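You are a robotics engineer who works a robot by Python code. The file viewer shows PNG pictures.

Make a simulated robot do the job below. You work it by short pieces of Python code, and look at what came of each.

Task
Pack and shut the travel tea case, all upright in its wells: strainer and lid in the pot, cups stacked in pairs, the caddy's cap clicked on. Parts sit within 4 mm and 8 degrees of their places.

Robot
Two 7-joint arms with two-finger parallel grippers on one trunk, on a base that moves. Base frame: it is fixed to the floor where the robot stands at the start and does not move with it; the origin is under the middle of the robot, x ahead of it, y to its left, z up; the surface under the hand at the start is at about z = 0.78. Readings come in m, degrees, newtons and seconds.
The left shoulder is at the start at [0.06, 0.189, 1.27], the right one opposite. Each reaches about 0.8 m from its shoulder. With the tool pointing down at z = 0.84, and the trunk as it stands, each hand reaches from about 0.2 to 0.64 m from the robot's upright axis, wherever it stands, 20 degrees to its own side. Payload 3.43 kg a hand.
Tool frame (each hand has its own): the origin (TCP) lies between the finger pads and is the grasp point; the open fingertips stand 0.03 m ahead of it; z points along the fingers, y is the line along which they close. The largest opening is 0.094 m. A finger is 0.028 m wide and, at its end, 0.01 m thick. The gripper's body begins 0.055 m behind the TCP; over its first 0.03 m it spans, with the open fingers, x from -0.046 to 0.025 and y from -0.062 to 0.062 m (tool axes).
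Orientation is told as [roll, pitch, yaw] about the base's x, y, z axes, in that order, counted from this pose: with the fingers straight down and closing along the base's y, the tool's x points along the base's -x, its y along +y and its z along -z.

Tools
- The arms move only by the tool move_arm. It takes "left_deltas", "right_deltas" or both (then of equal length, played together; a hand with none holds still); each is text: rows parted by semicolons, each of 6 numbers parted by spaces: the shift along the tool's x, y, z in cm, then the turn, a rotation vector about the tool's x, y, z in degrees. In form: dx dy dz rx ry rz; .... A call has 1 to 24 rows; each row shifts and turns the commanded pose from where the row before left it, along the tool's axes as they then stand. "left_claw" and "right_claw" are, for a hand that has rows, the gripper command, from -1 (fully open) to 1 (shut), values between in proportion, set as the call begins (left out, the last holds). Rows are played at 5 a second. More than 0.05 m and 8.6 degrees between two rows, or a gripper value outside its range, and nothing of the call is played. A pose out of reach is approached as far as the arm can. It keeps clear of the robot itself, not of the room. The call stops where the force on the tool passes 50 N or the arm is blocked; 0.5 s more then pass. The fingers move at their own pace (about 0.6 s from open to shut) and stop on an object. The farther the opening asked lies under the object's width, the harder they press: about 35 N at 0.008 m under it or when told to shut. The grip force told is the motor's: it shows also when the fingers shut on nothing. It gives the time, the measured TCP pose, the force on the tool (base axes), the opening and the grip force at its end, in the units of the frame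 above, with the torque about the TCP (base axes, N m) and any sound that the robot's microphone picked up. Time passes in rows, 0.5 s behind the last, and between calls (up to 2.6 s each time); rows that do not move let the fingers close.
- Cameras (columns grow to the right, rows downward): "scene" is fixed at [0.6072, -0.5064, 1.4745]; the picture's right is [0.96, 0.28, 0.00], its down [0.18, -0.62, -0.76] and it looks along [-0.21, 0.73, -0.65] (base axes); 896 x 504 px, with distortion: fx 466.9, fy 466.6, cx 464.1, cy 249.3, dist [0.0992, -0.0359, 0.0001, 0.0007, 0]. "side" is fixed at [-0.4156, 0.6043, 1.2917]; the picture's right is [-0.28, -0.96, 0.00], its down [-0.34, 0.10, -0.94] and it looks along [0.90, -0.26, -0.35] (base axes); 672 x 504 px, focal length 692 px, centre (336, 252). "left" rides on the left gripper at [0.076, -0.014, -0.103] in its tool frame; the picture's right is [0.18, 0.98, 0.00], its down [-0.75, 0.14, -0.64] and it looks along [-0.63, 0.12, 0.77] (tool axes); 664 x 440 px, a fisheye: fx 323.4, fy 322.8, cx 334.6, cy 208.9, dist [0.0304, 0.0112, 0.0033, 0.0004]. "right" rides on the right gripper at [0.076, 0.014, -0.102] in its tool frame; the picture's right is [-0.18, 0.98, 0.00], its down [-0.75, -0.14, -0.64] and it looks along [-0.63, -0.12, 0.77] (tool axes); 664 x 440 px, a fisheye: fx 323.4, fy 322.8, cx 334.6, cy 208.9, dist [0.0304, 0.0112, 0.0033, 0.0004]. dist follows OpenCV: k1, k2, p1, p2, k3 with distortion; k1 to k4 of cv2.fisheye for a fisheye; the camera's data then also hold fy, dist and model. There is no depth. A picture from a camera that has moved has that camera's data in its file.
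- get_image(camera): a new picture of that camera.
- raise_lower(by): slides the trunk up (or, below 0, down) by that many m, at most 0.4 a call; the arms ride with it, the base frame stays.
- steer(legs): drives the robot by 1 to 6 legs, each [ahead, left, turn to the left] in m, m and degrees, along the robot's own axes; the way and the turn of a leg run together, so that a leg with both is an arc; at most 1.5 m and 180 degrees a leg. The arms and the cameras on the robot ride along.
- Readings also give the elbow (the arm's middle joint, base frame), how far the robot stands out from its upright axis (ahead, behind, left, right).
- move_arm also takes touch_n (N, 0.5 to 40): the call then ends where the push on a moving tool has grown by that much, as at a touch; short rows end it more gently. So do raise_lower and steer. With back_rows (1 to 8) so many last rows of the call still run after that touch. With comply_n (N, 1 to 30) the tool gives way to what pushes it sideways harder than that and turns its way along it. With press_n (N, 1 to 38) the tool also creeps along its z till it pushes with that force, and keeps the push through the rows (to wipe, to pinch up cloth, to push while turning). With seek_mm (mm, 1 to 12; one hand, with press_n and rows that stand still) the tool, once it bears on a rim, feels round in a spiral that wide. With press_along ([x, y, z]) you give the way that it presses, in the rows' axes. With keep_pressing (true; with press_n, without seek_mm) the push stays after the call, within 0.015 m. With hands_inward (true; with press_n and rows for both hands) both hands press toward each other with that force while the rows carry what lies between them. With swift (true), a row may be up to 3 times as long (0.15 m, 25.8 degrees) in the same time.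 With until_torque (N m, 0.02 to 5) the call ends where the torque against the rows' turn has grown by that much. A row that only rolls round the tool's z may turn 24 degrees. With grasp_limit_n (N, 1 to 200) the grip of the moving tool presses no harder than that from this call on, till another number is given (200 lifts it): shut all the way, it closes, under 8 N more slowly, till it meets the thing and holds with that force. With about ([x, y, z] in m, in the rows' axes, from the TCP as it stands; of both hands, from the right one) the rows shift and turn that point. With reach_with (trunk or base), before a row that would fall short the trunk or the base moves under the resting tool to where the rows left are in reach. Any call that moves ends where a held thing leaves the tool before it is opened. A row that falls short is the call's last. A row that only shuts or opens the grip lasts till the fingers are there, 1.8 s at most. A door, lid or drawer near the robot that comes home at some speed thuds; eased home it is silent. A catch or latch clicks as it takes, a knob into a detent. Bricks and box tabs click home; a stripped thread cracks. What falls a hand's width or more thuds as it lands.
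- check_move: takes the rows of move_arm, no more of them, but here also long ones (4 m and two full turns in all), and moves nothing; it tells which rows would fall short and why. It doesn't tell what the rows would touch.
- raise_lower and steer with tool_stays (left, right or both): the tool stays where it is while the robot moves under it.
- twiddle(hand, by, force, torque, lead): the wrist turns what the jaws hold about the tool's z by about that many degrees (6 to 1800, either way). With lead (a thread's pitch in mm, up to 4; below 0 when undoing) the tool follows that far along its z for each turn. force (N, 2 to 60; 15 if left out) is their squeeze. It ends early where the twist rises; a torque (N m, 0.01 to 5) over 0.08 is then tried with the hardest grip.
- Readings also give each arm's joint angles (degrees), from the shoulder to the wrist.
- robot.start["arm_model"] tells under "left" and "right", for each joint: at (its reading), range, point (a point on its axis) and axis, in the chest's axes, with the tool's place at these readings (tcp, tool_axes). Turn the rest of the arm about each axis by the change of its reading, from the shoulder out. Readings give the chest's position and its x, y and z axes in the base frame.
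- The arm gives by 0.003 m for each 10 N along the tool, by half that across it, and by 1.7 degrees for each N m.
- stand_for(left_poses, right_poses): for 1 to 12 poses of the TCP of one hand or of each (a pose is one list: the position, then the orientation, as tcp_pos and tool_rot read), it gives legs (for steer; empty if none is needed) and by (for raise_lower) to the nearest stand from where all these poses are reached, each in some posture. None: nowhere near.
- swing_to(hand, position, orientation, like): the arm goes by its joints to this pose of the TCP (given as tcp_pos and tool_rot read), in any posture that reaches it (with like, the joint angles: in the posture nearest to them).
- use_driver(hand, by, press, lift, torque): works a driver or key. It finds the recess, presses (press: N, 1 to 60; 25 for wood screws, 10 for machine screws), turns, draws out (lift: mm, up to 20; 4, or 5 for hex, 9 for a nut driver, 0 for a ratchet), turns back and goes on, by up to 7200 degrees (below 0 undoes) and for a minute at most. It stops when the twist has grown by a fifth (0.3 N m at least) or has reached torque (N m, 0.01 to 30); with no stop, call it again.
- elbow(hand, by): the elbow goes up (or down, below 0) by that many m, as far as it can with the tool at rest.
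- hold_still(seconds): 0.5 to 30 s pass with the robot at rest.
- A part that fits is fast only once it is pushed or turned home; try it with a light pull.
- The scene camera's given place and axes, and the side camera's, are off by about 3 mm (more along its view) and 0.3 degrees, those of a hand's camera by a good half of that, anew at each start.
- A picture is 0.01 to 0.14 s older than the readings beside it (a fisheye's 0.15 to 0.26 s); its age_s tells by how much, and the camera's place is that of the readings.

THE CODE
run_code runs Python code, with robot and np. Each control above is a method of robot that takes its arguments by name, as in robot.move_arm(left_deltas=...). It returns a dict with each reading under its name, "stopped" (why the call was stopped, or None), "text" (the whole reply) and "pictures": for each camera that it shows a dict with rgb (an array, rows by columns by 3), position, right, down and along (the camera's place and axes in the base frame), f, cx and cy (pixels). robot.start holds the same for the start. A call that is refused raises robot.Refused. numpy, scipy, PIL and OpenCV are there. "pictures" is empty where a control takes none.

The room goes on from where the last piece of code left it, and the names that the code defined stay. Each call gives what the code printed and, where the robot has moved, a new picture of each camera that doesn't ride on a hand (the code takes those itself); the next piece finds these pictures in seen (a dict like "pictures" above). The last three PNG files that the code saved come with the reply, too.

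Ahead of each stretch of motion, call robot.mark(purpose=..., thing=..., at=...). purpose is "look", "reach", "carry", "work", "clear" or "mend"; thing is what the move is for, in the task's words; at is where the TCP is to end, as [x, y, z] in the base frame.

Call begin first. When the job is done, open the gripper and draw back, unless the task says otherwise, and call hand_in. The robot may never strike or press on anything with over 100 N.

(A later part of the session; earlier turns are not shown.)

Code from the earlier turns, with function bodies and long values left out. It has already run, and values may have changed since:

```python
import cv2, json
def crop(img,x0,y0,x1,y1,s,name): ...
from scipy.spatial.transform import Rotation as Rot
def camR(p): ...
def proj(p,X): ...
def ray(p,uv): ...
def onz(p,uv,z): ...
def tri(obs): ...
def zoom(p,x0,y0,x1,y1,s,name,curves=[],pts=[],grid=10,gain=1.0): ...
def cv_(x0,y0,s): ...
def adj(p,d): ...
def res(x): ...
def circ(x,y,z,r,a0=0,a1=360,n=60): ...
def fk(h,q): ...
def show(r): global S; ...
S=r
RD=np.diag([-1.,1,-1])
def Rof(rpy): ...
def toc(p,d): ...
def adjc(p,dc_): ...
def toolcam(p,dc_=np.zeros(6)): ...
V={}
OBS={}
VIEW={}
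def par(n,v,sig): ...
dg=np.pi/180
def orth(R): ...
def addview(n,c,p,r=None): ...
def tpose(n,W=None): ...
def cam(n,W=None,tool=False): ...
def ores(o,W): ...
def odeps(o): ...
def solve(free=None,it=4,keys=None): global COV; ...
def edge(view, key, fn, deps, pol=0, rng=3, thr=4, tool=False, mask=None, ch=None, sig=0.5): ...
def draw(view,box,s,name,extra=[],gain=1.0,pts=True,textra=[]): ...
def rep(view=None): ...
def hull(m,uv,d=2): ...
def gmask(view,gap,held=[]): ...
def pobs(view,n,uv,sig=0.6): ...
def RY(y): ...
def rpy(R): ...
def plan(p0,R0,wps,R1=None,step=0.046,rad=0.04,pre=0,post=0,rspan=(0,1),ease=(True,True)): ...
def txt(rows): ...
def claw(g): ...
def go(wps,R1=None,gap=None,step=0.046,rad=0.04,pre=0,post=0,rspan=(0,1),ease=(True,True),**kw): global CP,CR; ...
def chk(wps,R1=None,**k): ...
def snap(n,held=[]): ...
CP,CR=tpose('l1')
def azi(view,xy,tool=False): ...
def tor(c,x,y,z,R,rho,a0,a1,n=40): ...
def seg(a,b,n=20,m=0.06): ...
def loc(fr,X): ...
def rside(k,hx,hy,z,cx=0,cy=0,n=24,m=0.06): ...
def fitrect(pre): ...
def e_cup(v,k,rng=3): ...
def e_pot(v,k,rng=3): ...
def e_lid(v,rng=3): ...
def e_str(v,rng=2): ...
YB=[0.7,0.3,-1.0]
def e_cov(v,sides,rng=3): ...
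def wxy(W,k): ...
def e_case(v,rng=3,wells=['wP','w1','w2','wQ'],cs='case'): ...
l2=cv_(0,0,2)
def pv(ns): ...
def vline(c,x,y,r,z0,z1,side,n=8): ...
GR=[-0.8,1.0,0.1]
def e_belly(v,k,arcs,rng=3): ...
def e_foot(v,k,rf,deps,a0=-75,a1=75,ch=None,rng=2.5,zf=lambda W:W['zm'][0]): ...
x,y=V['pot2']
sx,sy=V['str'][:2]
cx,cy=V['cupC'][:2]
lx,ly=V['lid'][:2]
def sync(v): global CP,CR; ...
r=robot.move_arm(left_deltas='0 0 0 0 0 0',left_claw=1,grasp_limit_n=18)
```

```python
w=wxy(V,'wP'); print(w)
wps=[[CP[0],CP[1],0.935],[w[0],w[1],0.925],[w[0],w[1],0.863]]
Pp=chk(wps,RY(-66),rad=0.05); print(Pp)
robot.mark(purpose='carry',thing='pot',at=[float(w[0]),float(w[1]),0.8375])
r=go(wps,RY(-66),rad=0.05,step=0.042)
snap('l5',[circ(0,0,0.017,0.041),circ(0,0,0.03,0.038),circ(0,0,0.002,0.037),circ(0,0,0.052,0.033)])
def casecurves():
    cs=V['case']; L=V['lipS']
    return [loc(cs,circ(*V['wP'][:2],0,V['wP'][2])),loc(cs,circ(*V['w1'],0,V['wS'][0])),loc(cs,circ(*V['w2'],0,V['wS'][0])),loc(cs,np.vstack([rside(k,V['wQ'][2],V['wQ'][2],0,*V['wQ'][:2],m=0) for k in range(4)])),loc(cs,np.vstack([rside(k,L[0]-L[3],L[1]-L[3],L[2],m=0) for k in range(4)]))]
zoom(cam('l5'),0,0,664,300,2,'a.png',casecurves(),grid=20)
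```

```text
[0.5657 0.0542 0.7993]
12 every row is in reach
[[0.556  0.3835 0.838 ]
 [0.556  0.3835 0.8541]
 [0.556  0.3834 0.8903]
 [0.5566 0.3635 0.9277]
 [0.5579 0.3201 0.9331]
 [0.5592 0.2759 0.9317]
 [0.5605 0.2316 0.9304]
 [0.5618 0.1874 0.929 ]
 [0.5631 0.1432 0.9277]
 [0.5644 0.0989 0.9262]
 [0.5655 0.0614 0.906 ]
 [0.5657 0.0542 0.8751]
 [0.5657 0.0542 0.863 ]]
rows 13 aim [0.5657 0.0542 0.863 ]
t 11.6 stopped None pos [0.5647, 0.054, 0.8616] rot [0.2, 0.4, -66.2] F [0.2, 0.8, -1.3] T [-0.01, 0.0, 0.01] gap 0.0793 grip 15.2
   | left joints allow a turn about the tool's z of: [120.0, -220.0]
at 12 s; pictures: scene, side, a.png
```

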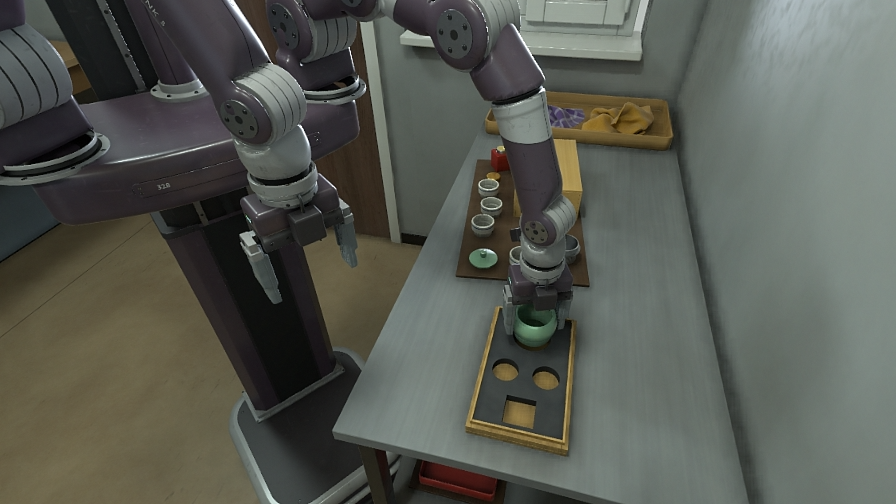

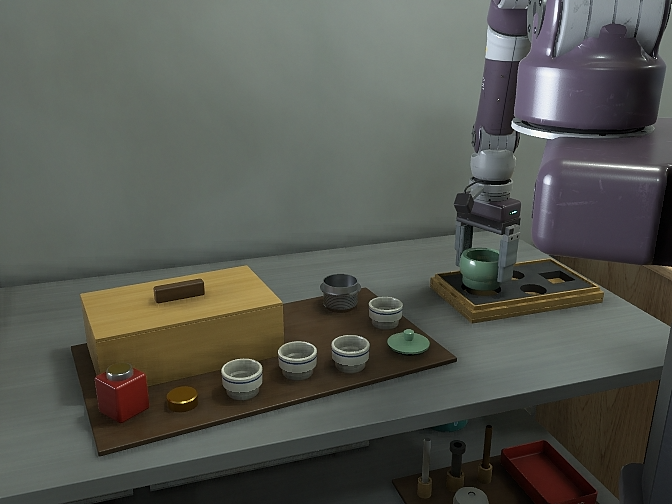

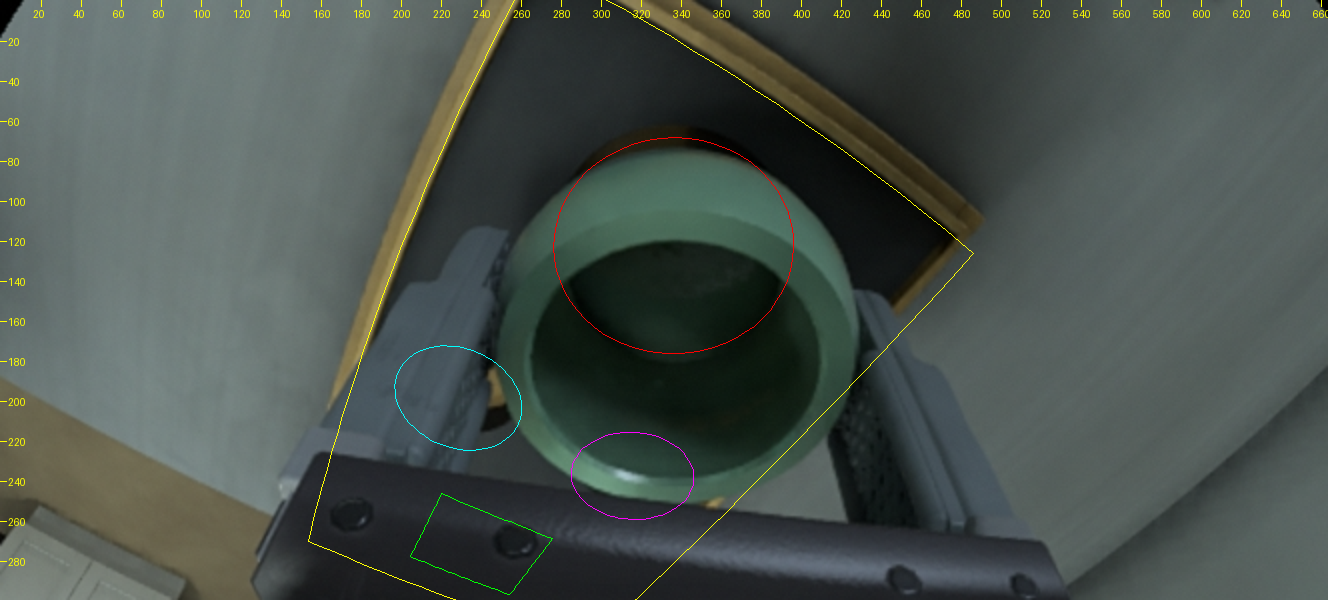

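```python
def hpose(v,h):
    def f(W):
        p_,R_=tpose(v,W); d=W[h]; return p_+R_@d[:3],R_@Rot.from_rotvec(d[3:]).as_matrix()@RD
    return f,['v_'+v,h]
def wpose(h): return (lambda W:(W[h][:3],Rot.from_rotvec(W[h][3:]).as_matrix())),[h]
def oedge(v,key,pose,shape,deps,a0,a1,pol,rng=3,thr=3,n=30,**k):
    # shape(W)->(z,R,rho) of a ring in the object's frame; angles count from the side facing the camera
    f,pd=pose; p_,R_=f(V); c=R_.T@(cam(v)['position']-p_); a=np.degrees(np.arctan2(c[1],c[0]))
    def fn(W):
        p2,R2=f(W); return tor(c,0,0,*shape(W),a+a0,a+a1,n)@R2.T+p2
    return edge(v,key,fn,pd+deps,pol,rng,thr,**k)
def oside(v,key,pose,rf,deps,z0,z1,pol,sides=(-1,1),rng=2.5,thr=3,**k):
    f,pd=pose; p_,R_=f(V); c=R_.T@(cam(v)['position']-p_)
    for sd in sides:
        def fn(W,sd=sd):
            p2,R2=f(W); return vline(c,0,0,rf(W),z0,z1,sd)@R2.T+p2
        edge(v,key+str(sd),fn,pd+deps,pol,rng,thr,**k)
def fixedviews(i,lv=None,gap=None):
    for n,c in[('sc%s'%i,'scene'),('sd%s'%i,'side')]:
        addview(n,c,robot.get_image(camera=c)['pictures'][c])
        if lv:
            g=S['left_finger_gap']; q=cam(n); p_,R_=tpose(lv); m=np.zeros(q['rgb'].shape[:2],np.uint8); T=lambda X:proj(q,np.array(X)@R_.T+p_)
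            for s_ in(-1,1): hull(m,T([[x,s_*(g/2+y),z] for x in(-.014,.014) for y in(0,.012) for z in(0.03,-0.06)]),1)
            hull(m,T([[x,y,z] for x in(-.046,.025) for y in(-.062,.062) for z in(-0.055,-0.12)]),1)
            VIEW[n]['mask']=m; VIEW[n]['fmask']=m.copy()
fixedviews(5,'l5')
par('hpot',[0,0,0.002,0,0,0],[.003,.0003,.003,3*dg,3*dg,1e-6]); par('potR',[0.0363],.002); par('potM',[0.0302,0.001],[.002,.0005]); par('potC',[0.032],.002)
def e_potL(v,pose,rng=3,m=None,k=''):
    oedge(v,k+'rimf',pose,lambda W:(0,W['potR'][0],0),['potR'],120,240,-1,rng,2,ch=GR,mask=m)
    oedge(v,k+'rimn',pose,lambda W:(0,W['potR'][0],0),['potR'],-75,75,0,rng,1.5,mask=m)
    oedge(v,k+'mou',pose,lambda W:(-W['potM'][1],W['potM'][0],-W['potM'][1]),['potM'],-60,60,1,rng,3,mask=m)
def e_potS(v,pose,rng=3,m=None,arcs=[(-100,-55),(55,100)]):
    for i,(a0,a1) in enumerate(arcs): oedge(v,'bel%d'%i,pose,lambda W:(W['potB'][0]-W['pot'][2],*W['potB'][1:]),['potB','pot'],a0,a1,-1,rng,2,ch=GR,mask=m,sig=0.8)
p2pose=((lambda W:(np.array([*W['pot2'],W['pot'][2]]),np.eye(3))),['pot2','pot'])
p0pose=((lambda W:(W['pot'][:3],np.eye(3))),['pot'])
for k in[('l3','pot2m'),('l2','pot2m'),('l3','pot2b0')]: OBS.pop(k,None)
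hp=hpose('l5','hpot')
for rng in(7,3,2.5):
    e_potL('l3',p2pose,3); e_potL('l2',p2pose,3)
    e_potL('l5',hp,min(rng,5),VIEW['l5']['fmask']); e_case('l5',rng,['wP'])
    a=azi('l5',wxy(V,'wP'))-np.degrees(V['case'][3])
    edge('l5','wPn',lambda W,a=a:loc(W['case'],circ(*W['wP'][:2],0,W['wP'][2],a-35,a+35,24)),['case','wP'],-1,rng,1.5,ch=YB,mask=False)
    if rng<5:
        for v in['sc5','sd5']:
            oedge(v,'mou',hp,lambda W:(0,W['pot'][3],0),['pot'],-110,110,1,rng,3)
            oedge(v,'ft',hp,lambda W:(W['zm'][0]-W['pot'][2],W['potF'][0],0),['pot','zm','potF'],-65,65,-1,rng,2,ch=GR)
            oside(v,'fs',hp,lambda W:W['potC'][0],['potC'],-0.047,-0.038,-1,ch=GR,thr=2,mask=False)
            e_potS(v,hp,rng)
    solve(it=2)
for v in['l5','sc5','sd5','l3']: rep(v)
pv(['m_left','v_l5','hpot','case','lipS','wP','potR','potM','potC','zm','pot'])
p_,R_=hp[0](V); print('foot',p_+R_@[0,0,-0.05],'tilt',np.degrees(R_[:2,2]),'well',wxy(V,'wP'))
draw('l5',(150,0,500,270),3,'a.png',gain=1.6); draw('sc5',(490,295,590,375),10,'b.png',casecurves(),pts=False); draw('sd5',(430,235,540,315),10,'c.png',casecurves(),pts=False)
```

```text
rimf:25/0.54 rimn:22/0.24 mou:30/0.23 lipi1:32/0.12 lipf2:16/0.97 wPn:17/1.61
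mou:19/0.15 ft:30/0.30 fs-1:8/0.40 fs1:8/1.13 bel1:15/0.47
mou:11/0.06 ft:30/0.60 fs-1:8/0.08 fs1:7/0.17 bel0:14/1.12
mat--:1/0.09 cov+-:1/0.06 cupCo:40/0.19 cupCi:40/0.13 lide:60/0.12 covt0:6/0.11 covt3:16/0.16 rimf:30/0.07 rimn:28/0.16 mou:24/0.38
m_left [-0.8182  0.4127 -0.4308] [-0.1061 -0.1164  0.0038] [0.2256 0.3725 0.4934]
v_l5 [ 0.6798 -0.7705  0.4178] [-0.0628 -0.0388 -0.0343] [0.5488 0.5596 0.5283]
hpot [-0.0002  0.0003  0.0017 -0.0096 -0.0119 -0.    ] [0.3088 0.1412 0.6342 4.4123 4.7025 0.001 ]
case [ 0.5683 -0.0134  0.7996  0.0404] [0.6582 0.7036 0.7744 1.9447]
lipS [0.0712 0.1214 0.0059 0.003 ] [1.7377 1.7385 0.2444 1.7381]
wP [-0.0007  0.0685  0.0337] [0.2387 0.2168 0.105 ]
potR [0.0361] [0.0878]
potM [0.0308 0.001 ] [0.2875 0.3645]
potC [0.0329] [0.1915]
zm [0.7863] [0.7857]
pot [0.4956 0.3406 0.8368 0.0293] [0.5003 0.4449 0.7264 0.1261]
foot [0.5666 0.0537 0.8099] tilt [-0.8875  0.0634] well [0.5648 0.055  0.7996]
at 12 s; pictures: a.png, b.png, c.png
```

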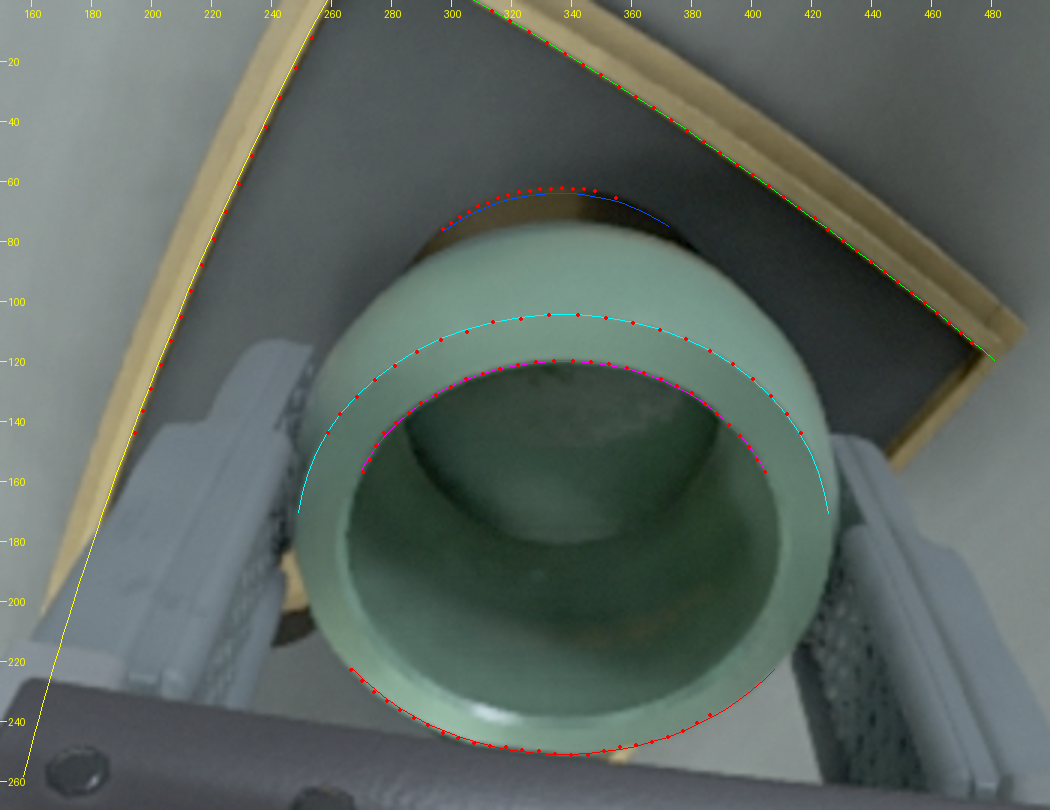

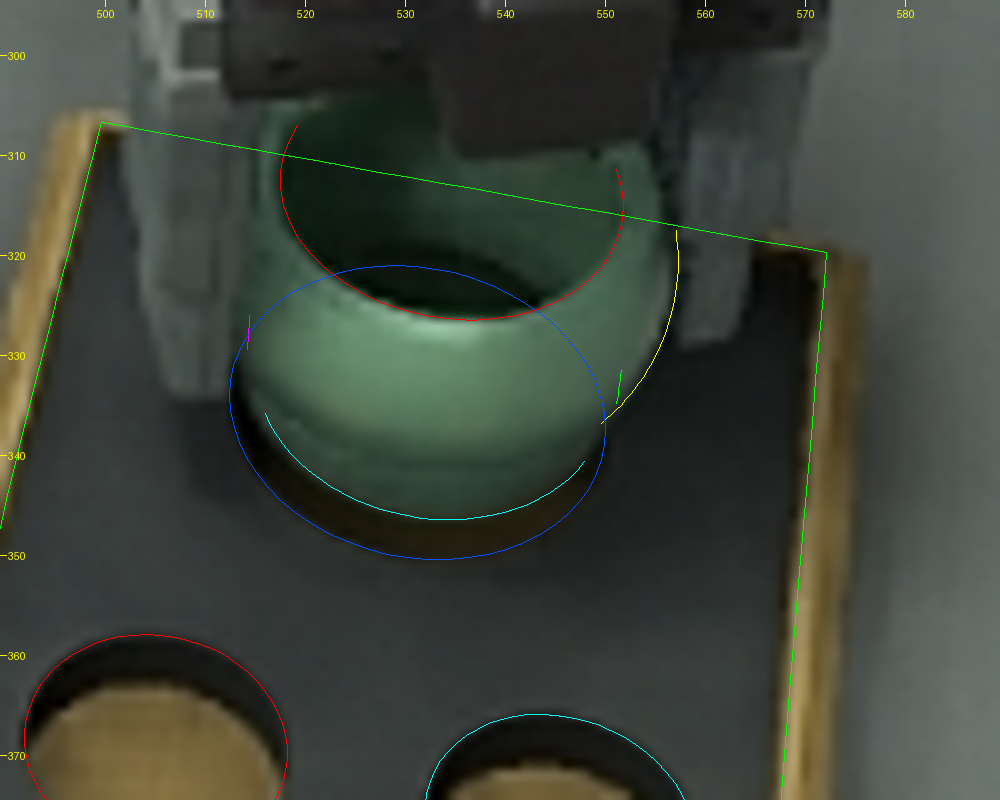

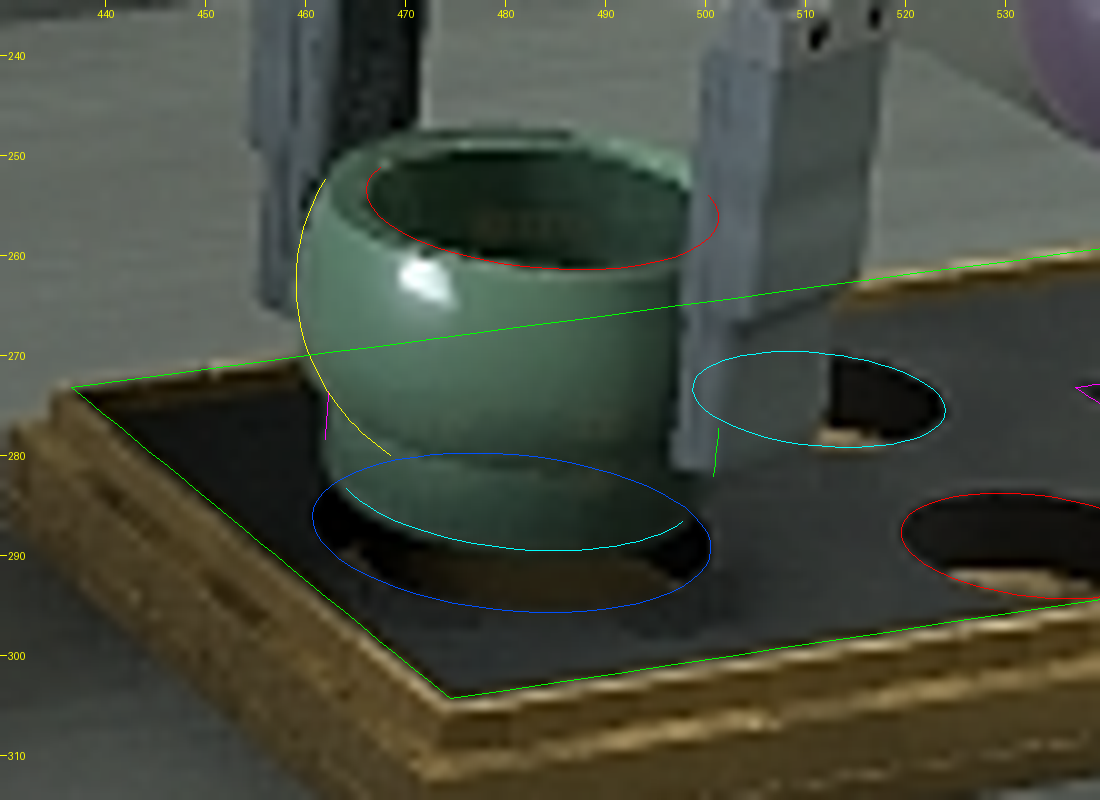

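```python
par('lipN',[0.0684,0.1186,0.006],[.001,.001,.0005])
def e_caseN(v,rng=3,wells=['wP','w1','w2','wQ'],cs='case',thr=2):
    c=cam(v)['position']; fr=V[cs]; cl=Rot.from_euler('z',-fr[3]).apply(c-fr[:3])
    for k in range(4):
        OBS.pop((v,'lipi%d'%k),None); OBS.pop((v,'lipf%d'%k),None)
        nrm=np.array([(1,0),(0,1),(-1,0),(0,-1)][k]); near=cl[:2]@nrm>V['lipN'][k%2]
        edge(v,'lipi%d'%k,lambda W,k=k,near=near:loc(W[cs],rside(k,*W['lipN'][:2],W['lipN'][2]*near,n=50,m=.02)),[cs,'lipN'],1,rng,3,ch=[1,0,-1])
        if 'wQ' in wells:
            nearq=(cl[:2]-V['wQ'][:2])@nrm>V['wQ'][2]
            edge(v,'wQ%d'%k,lambda W,k=k:loc(W[cs],rside(k,W['wQ'][2],W['wQ'][2],0,*W['wQ'][:2],n=14,m=.1)),[cs,'wQ'],-1 if nearq else 1,rng,thr,ch=YB if nearq else [0,.3,.7])
    for k in wells:
        if k=='wQ': continue
        a=np.degrees(np.arctan2(*(cl[:2]-V[k][:2])[::-1])); rf=(lambda W:W['wP'][2]) if k=='wP' else (lambda W:W['wS'][0])
        edge(v,k+'n',lambda W,k=k,a=a,rf=rf:loc(W[cs],circ(*W[k][:2],0,rf(W),a-60,a+60,30)),[cs,k,'wS'],-1,rng,thr*.75,ch=YB)
        edge(v,k+'f',lambda W,k=k,a=a,rf=rf:loc(W[cs],circ(*W[k][:2],0,rf(W),a+100,a+260,30)),[cs,k,'wS'],1,rng,thr,ch=[0,.3,.7])
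        edge(v,k+'b',lambda W,k=k,a=a,rf=rf:loc(W[cs],circ(*W[k][:2],-W['wS'][1],rf(W),a+135,a+225,16)),[cs,k,'wS'],-1,rng,thr,ch=YB)
def upright(name,pose,sig=0.15): OBS[name]={'raw':lambda W:pose[0](W)[1][:2,2]/(sig*dg),'deps':pose[1]}
upright('up5',hp)
for it in range(2):
    e_caseN('l5',3,[])
    edge('l5','wPn',lambda W,a=a:loc(W['case'],circ(*W['wP'][:2],0,W['wP'][2],a-40,a+40,30)),['case','wP'],1,3,1,ch=[0,0,1],mask=False)
    solve(it=3)
for v in['l5','sc5','sd5']: rep(v)
pv(['m_left','v_l5','hpot','case','lipS','lipN','wP','potC'])
p_,R_=hp[0](V); print('foot',p_+R_@[0,0,-0.05],'tilt',np.degrees(R_[:2,2]),'well',wxy(V,'wP'),tpose('l5')[0],rpy(tpose('l5')[1]))
draw('l5',(180,0,500,160),4,'a.png',gain=1.6)
```

```text
rimf:25/0.34 rimn:22/0.19 mou:30/0.31 wPn:30/0.53 lipi0:5/0.24 lipi1:41/0.10 lipi2:21/0.07
mou:19/0.43 ft:30/0.35 fs-1:8/0.36 fs1:8/1.02 bel1:15/0.82
mou:11/0.08 ft:30/0.58 fs-1:8/0.08 fs1:7/0.15 bel0:14/1.11
m_left [-0.7863  0.3682 -0.3477] [-0.1128 -0.1217  0.0027] [0.2208 0.3716 0.4931]
v_l5 [ 1.4407 -1.0827 -0.3751] [-0.102  -0.0528  0.0042] [0.5479 0.5585 0.5061]
hpot [ 0.0002  0.0002  0.0011  0.0017 -0.0046 -0.    ] [0.296  0.1401 0.6084 2.5003 2.6412 0.001 ]
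case [ 0.5679 -0.0132  0.7997  0.041 ] [0.6384 0.6975 0.765  1.8417]
lipS [0.0714 0.1216 0.0066 0.0027] [1.7376 1.7389 0.2698 1.739 ]
lipN [0.0662 0.1179 0.006 ] [0.2031 0.2989 0.4996]
wP [-0.0003  0.0685  0.0337] [0.1704 0.2207 0.1026]
potC [0.0329] [0.1842]
foot [0.5665 0.0538 0.8096] tilt [-0.1377 -0.0182] well [0.5648 0.0552 0.7997] [0.5663 0.0535 0.8608] [  0.2326   0.223  -66.1796]
at 12 s; pictures: a.png
```

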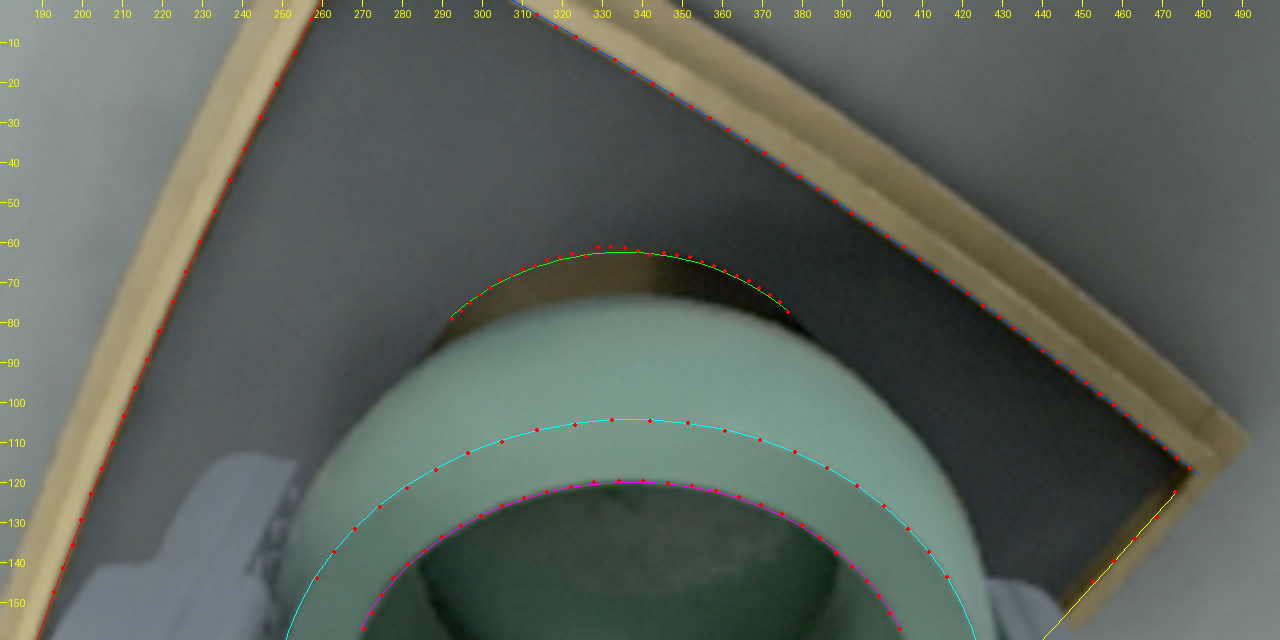

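```python
sync('l5')
d=wxy(V,'wP')-(p_+R_@[0,0,-0.05]); xy=CP[:2]+d[:2]; zt=CP[2]+d[2]-V['wS'][1]-0.0005
r=go([[*xy,CP[2]-0.005],[*xy,zt]],step=0.004,rad=0.003,touch_n=4,post=3)
snap('l6',[circ(0,0,0.017,0.041),circ(0,0,0.03,0.038),circ(0,0,0.002,0.037),circ(0,0,0.052,0.033)]); fixedviews(6,'l6')
zoom(cam('l6'),150,0,500,270,3,'a.png',casecurves(),gain=1.5,grid=20); zoom(cam('sd6'),430,235,540,315,10,'b.png',casecurves()[:1]);zoom(cam('sc6'),490,295,590,375,10,'c.png',casecurves()[:1])
```

```text
actual-cmd mm [ 0.6134 -0.6632 -2.2259] rpy [  0.2326   0.223  -66.1796] cmd [  0.   0. -66.]
rows 12 aim [0.5646 0.0549 0.8362]
t 13.3 stopped stopped in row 6 (left hand): the force on the tool changed by as much as was asked; the commanded pose now lies on the row's line, as far along as the tool got pos [0.5634, 0.0557, 0.8512] rot [0.3, 0.2, -66.2] F [0.6, 0.1, -1.3] T [-0.02, -0.09, 0.0] gap 0.0793 grip 15.8
   | left joints allow a turn about the tool's z of: [120.0, -220.0]
   | stopped in row 6 (left hand): the force on the tool changed by as much as was asked; the commanded pose now lies on the row's line, as far along as the tool got
at 13 s; pictures: scene, side, a.png, b.png, c.png
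```

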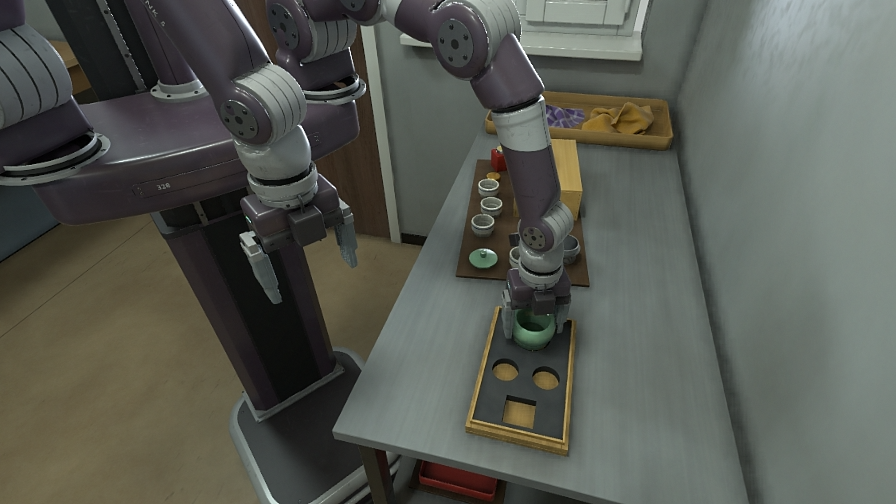

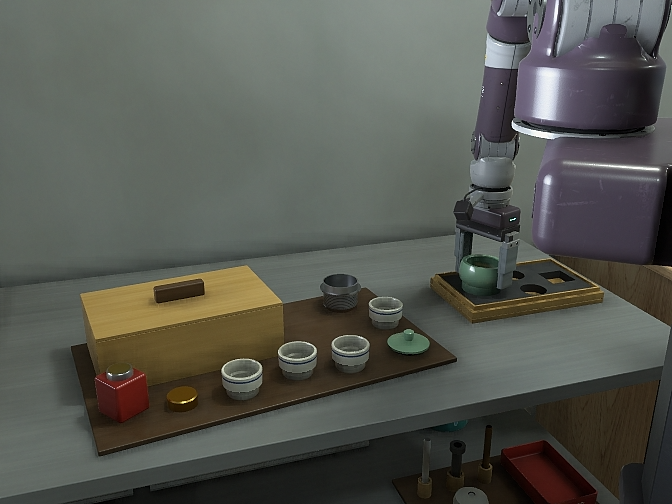

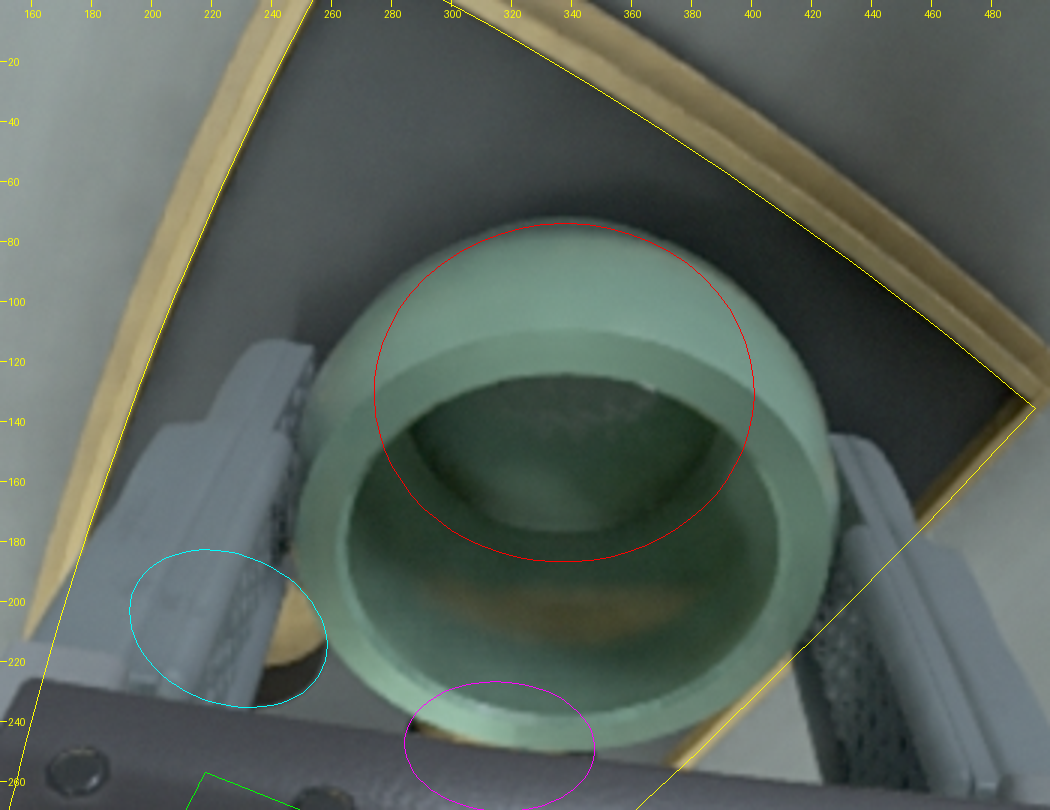

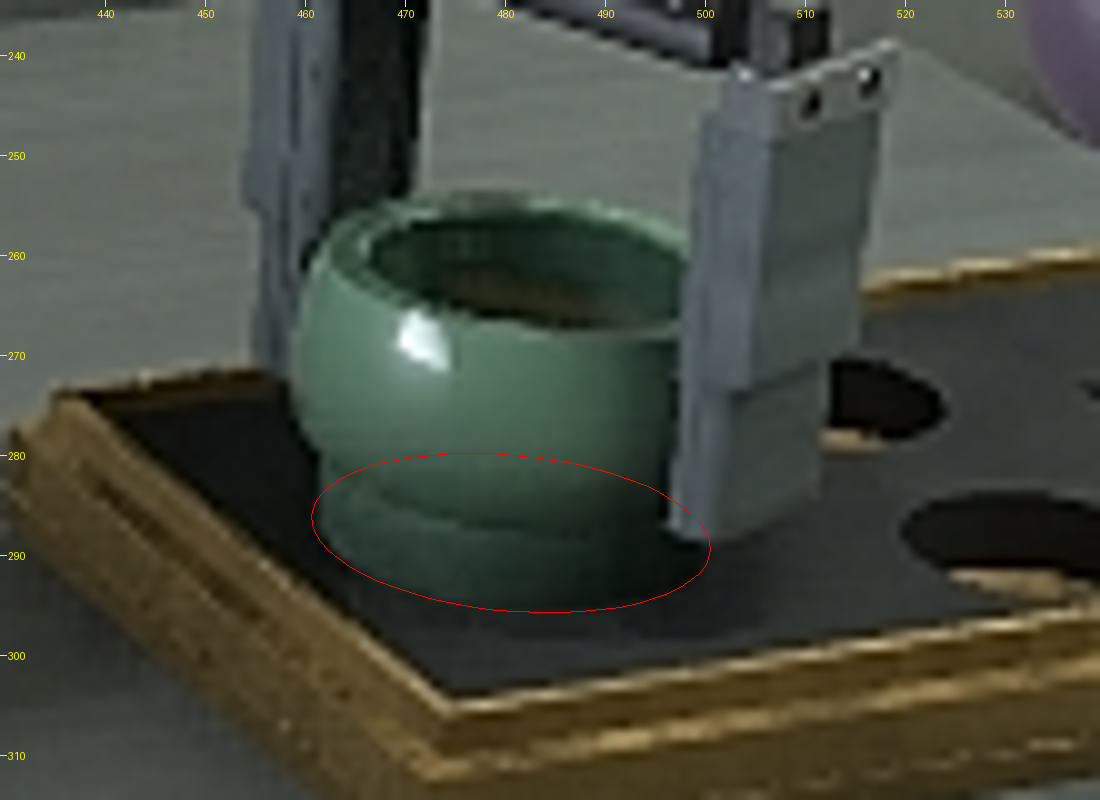

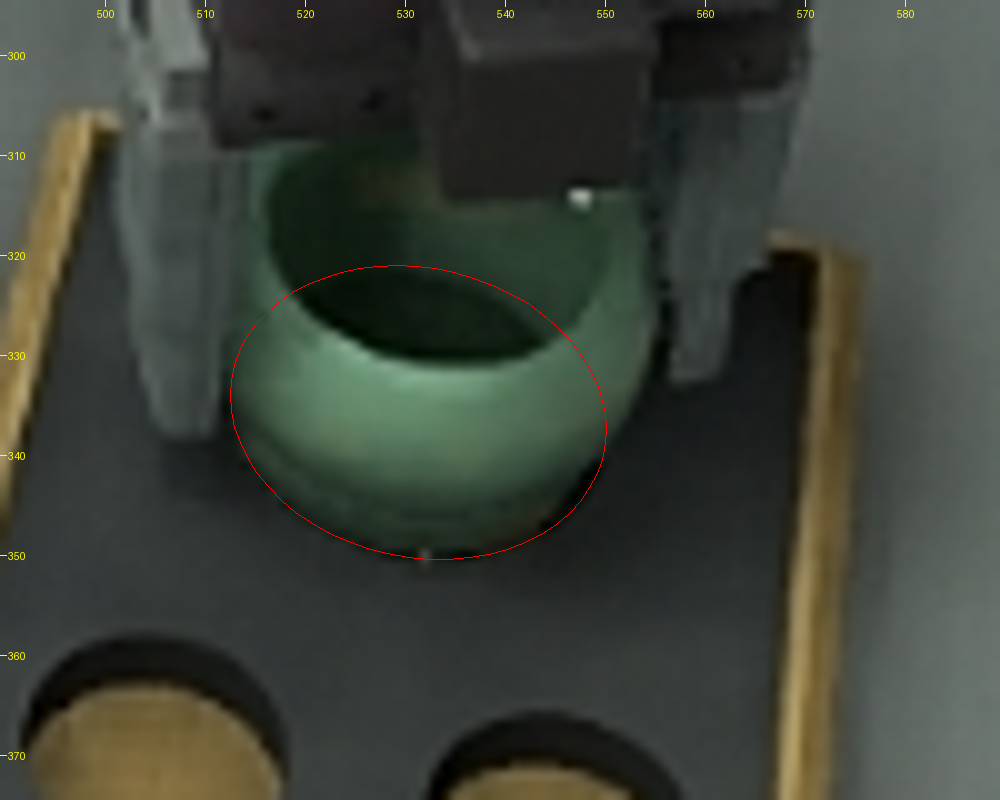

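```python
par('hpot6',list(V['hpot']),[.002,.0002,.002,0.3*dg,5*dg,1e-6]); hp6=hpose('l6','hpot6')
par('potI',[-0.046,0.029],[.003,.003])
for rng in(6,3,2.5):
    e_potL('l6',hp6,rng,VIEW['l6']['fmask']); e_caseN('l6',rng,['w1'])
    if rng<5:
        for v in['sc6','sd6']:
            oedge(v,'mou',hp6,lambda W:(0,W['pot'][3],0),['pot'],-110,110,1,rng,3)
            e_potS(v,hp6,rng)
    solve(it=2)
for v in['l5','l6','sc6','sd6']: rep(v)
pv(['m_left','v_l5','v_l6','hpot','hpot6','case','lipN','wP','potC'])
for v,h in[('l5',hp),('l6',hp6)]:
    p_,R_=h[0](V); print('foot',p_+R_@[0,0,-0.05],'tilt',np.degrees(R_[:2,2]),'well',wxy(V,'wP'),tpose(v)[0],rpy(tpose(v)[1]))
draw('l6',(150,0,520,270),3,'a.png',gain=1.6)
pr=robot.get_image(camera='right')['pictures']['right']; addview('r6','right',pr,S)
q=cam('r1'); q['rgb']=pr['rgb']
zoom(q,520,60,620,170,10,'b.png',casecurves(),gain=1.8)
zoom(cam('l6'),400,60,520,200,8,'c.png',gain=1.5)
```

```text
rimf:25/0.42 rimn:22/0.14 mou:30/0.21 wPn:30/0.59 lipi0:5/0.91 lipi1:41/0.08 lipi2:21/0.23
rimf:30/0.27 rimn:21/0.29 mou:30/0.29 w1f:7/0.52 lipi0:7/0.41 lipi1:43/0.12 lipi2:20/0.36
mou:20/0.55 bel1:16/0.50
mou:11/0.13 bel0:15/0.45
m_left [-0.7497  0.302  -0.1643] [-0.1046 -0.1354  0.0132] [0.2021 0.3603 0.4753]
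v_l5 [ 0.5528 -0.4981  1.1788] [-0.0112 -0.0219 -0.0276] [0.4715 0.4748 0.4495]
v_l6 [ 1.3171 -0.9223 -2.9324] [-0.0841 -0.0189  0.0032] [0.476  0.4797 0.4584]
hpot [ 0.      0.0002  0.0017  0.0006 -0.0085 -0.    ] [0.2868 0.1246 0.5809 2.5017 2.5686 0.001 ]
hpot6 [ 0.0001  0.0001 -0.0003  0.0053  0.0604 -0.    ] [0.305  0.1214 0.5978 3.5576 4.5536 0.001 ]
case [ 0.5674 -0.0127  0.8003  0.0416] [0.5509 0.6138 0.7113 1.6796]
lipN [0.0669 0.1179 0.006 ] [0.1868 0.2861 0.4995]
wP [-0.0004  0.0684  0.0338] [0.1615 0.2171 0.1003]
potC [0.0328] [0.1896]
foot [0.5658 0.0541 0.8107] tilt [-0.2586  0.0676] well [0.5642 0.0557 0.8003] [0.5654 0.0541 0.8623] [  0.241    0.3186 -66.2114]
foot [0.5635 0.0575 0.7983] tilt [ 1.428  -3.2339] well [0.5642 0.0557 0.8003] [0.5647 0.0546 0.8478] [  0.3001   0.0754 -66.2541]
at 13 s; pictures: a.png, b.png, c.png
```

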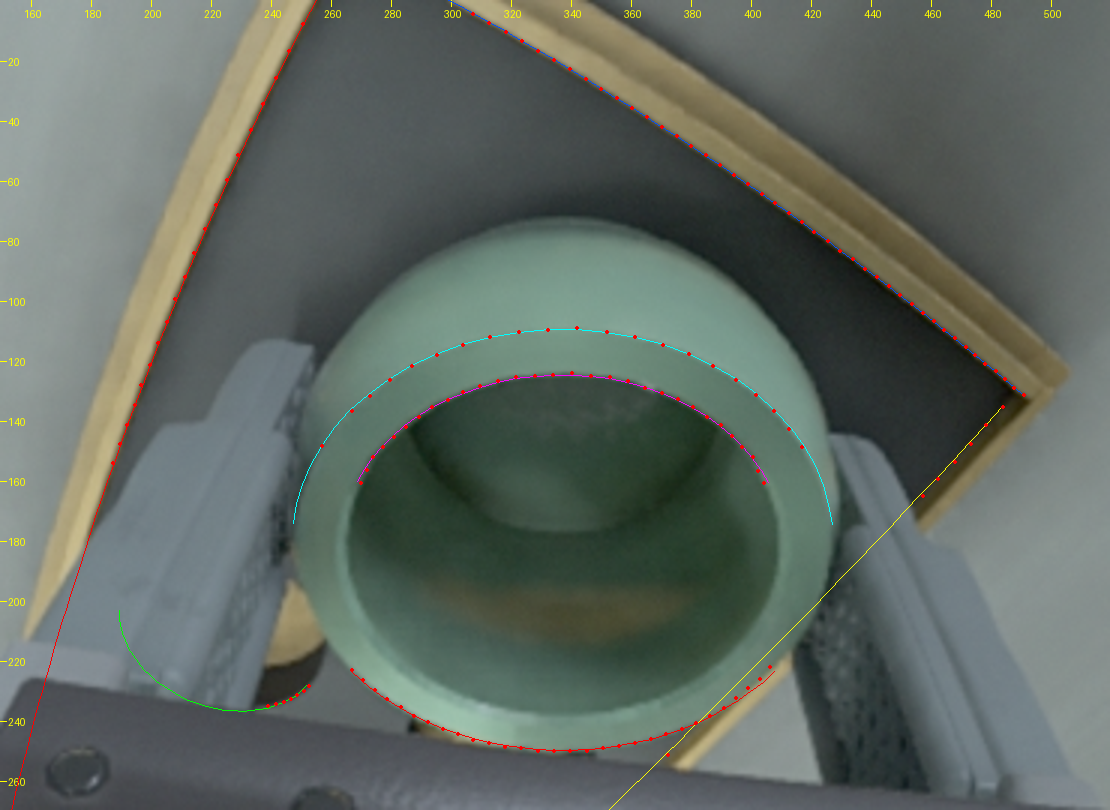

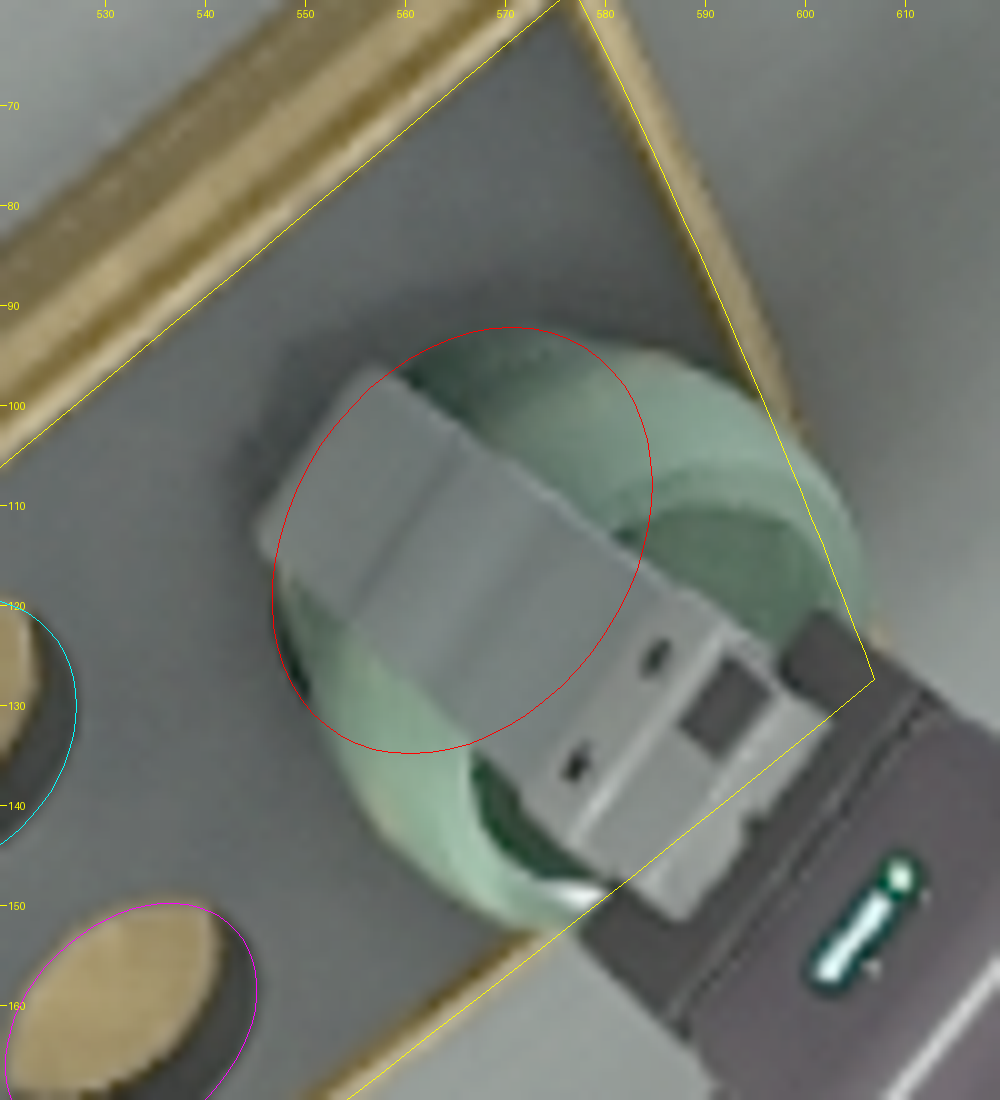

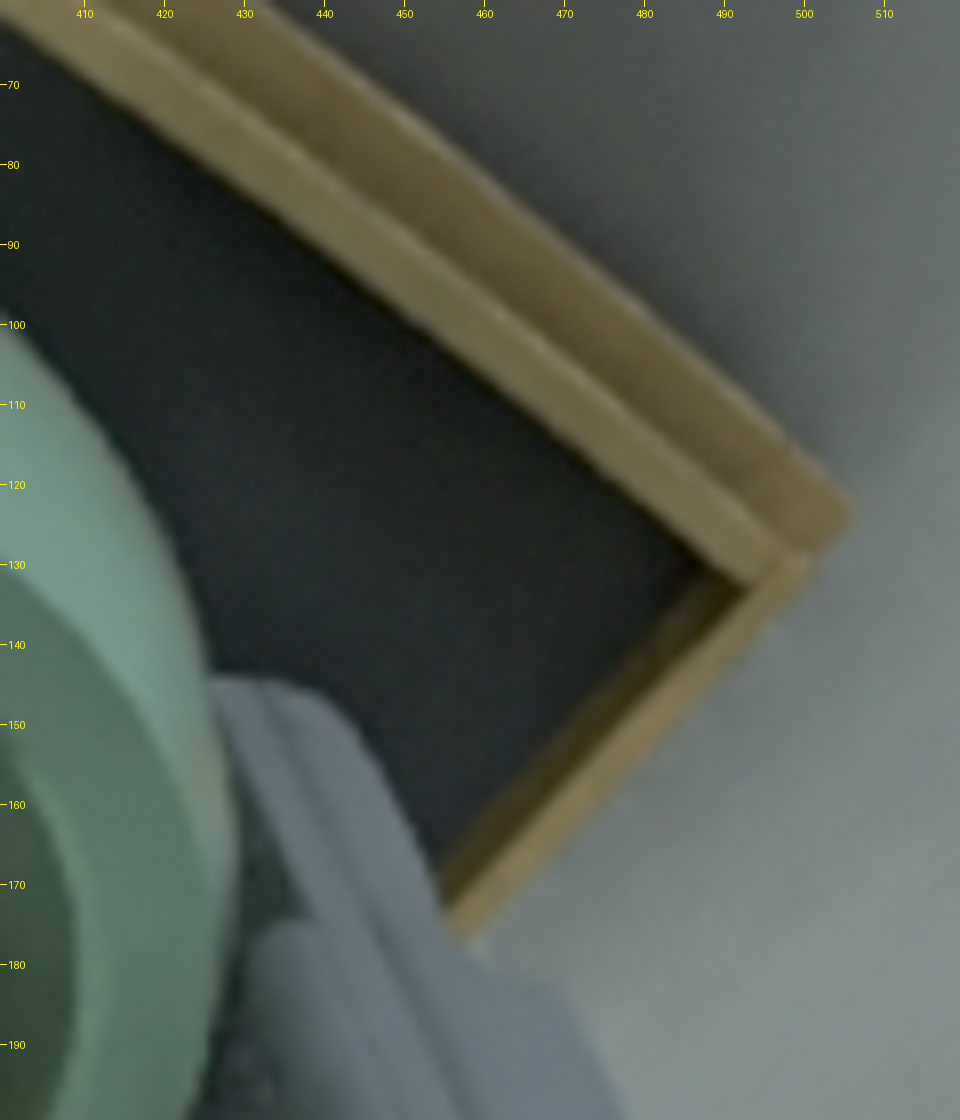

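```python
def shift(a,b,box):
    x0,y0,x1,y1=box; g=lambda im:cv2.GaussianBlur(cv2.cvtColor(np.asarray(im),cv2.COLOR_RGB2GRAY).astype(np.float32),(0,0),0.8)[y0:y1,x0:x1]
    M=np.eye(2,3,dtype=np.float32); cc,M=cv2.findTransformECC(g(a),g(b),M,cv2.MOTION_TRANSLATION,(3,100,1e-6),None,1); return np.round(M[:,2],2),round(cc,3)
I=lambda v:VIEW[v]['p']['rgb']
for a_,b_ in[('0','5'),('5','6')]:
    print(a_,b_,shift(I('sc'+a_),I('sc'+b_),(470,360,580,455)),shift(I('sd'+a_),I('sd'+b_),(520,265,605,315)),shift(I('sd'+a_),I('sd'+b_),(425,272,455,310)))
print(shift(I('r1'),I('r6'),(490,110,540,175)),shift(I('r1'),I('r6'),(300,20,380,120)))
def e_lipN(v,rng=3,cs='case'):
    for k in range(4): edge(v,'lipi%d'%k,lambda W,k=k:loc(W[cs],rside(k,*W['lipN'],n=60,m=.02)),[cs,'lipN'],1,rng,4,ch=[.4,.5,.1])
V['lipN']=np.array([0.0682,0.1186,0.006])
for rng in(4,3):
    for v in['l5','l6']: e_lipN(v,rng)
    solve(it=3)
for v in['l5','l6','sc6','sd6']: rep(v)
pv(['m_left','v_l5','v_l6','hpot','hpot6','case','lipN','wP','potC'])
for v,h in[('l5',hp),('l6',hp6)]:
    p_,R_=h[0](V); print('foot',p_+R_@[0,0,-0.05],'tilt',np.degrees(R_[:2,2]),'well',wxy(V,'wP'),tpose(v)[0],rpy(tpose(v)[1]))
draw('l6',(150,0,520,270),3,'a.png',gain=1.6); draw('l5',(150,0,520,270),3,'b.png',gain=1.6)
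```

```text
0 5 (array([-0.02, -0.02], dtype=float32), 0.996) (array([ 0.08, -0.04], dtype=float32), 0.986) (array([-0.91,  0.44], dtype=float32), 0.648)
5 6 (array([-0.07, -0.01], dtype=float32), 0.997) (array([0.  , 0.02], dtype=float32), 0.997) (array([0.26, 0.16], dtype=float32), 0.981)
(array([ 0.08, -0.06], dtype=float32), 0.992) (array([ 0.13, -0.25], dtype=float32), 0.991)
rimf:25/0.38 rimn:22/0.14 mou:30/0.25 wPn:30/0.77 lipi1:49/0.07 lipi2:24/0.20
rimf:30/0.21 rimn:21/0.20 mou:30/0.26 w1f:7/0.29 lipi0:11/0.16 lipi1:52/0.08 lipi2:24/0.14
mou:20/0.44 bel1:16/0.58
mou:11/0.15 bel0:15/0.59
m_left [-0.7435  0.3375 -0.1958] [-0.096  -0.1404  0.009 ] [0.2026 0.3585 0.4753]
v_l5 [ 0.4143 -0.5331  0.5309] [-0.0713  0.0449  0.0038] [0.4711 0.4748 0.4605]
v_l6 [ 1.3189 -0.8588 -2.0535] [-0.0171 -0.0832 -0.048 ] [0.4745 0.4797 0.4802]
hpot [ 0.0002  0.0002  0.0013 -0.0003 -0.0066 -0.    ] [0.2883 0.1246 0.5836 2.5384 2.5864 0.001 ]
hpot6 [-0.0003  0.0002  0.0002  0.0046  0.0515 -0.    ] [0.3056 0.1207 0.6007 3.513  4.7171 0.001 ]
case [ 0.5677 -0.0127  0.8003  0.0405] [0.5574 0.6137 0.7112 1.6728]
lipN [0.0667 0.1181 0.0061] [0.2689 0.2873 0.4386]
wP [-0.0006  0.0685  0.0338] [0.1969 0.2179 0.1015]
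potC [0.0328] [0.1973]
foot [0.5656 0.0543 0.8104] tilt [-0.1951  0.0095] well [0.5643 0.0557 0.8003] [0.5653 0.0541 0.8617] [  0.1556   0.2905 -66.1805]
foot [0.564  0.0569 0.7986] tilt [ 1.1178 -2.8524] well [0.5643 0.0557 0.8003] [0.5647 0.0546 0.8487] [  0.3859   0.1109 -66.3051]
at 13 s; pictures: a.png, b.png
```

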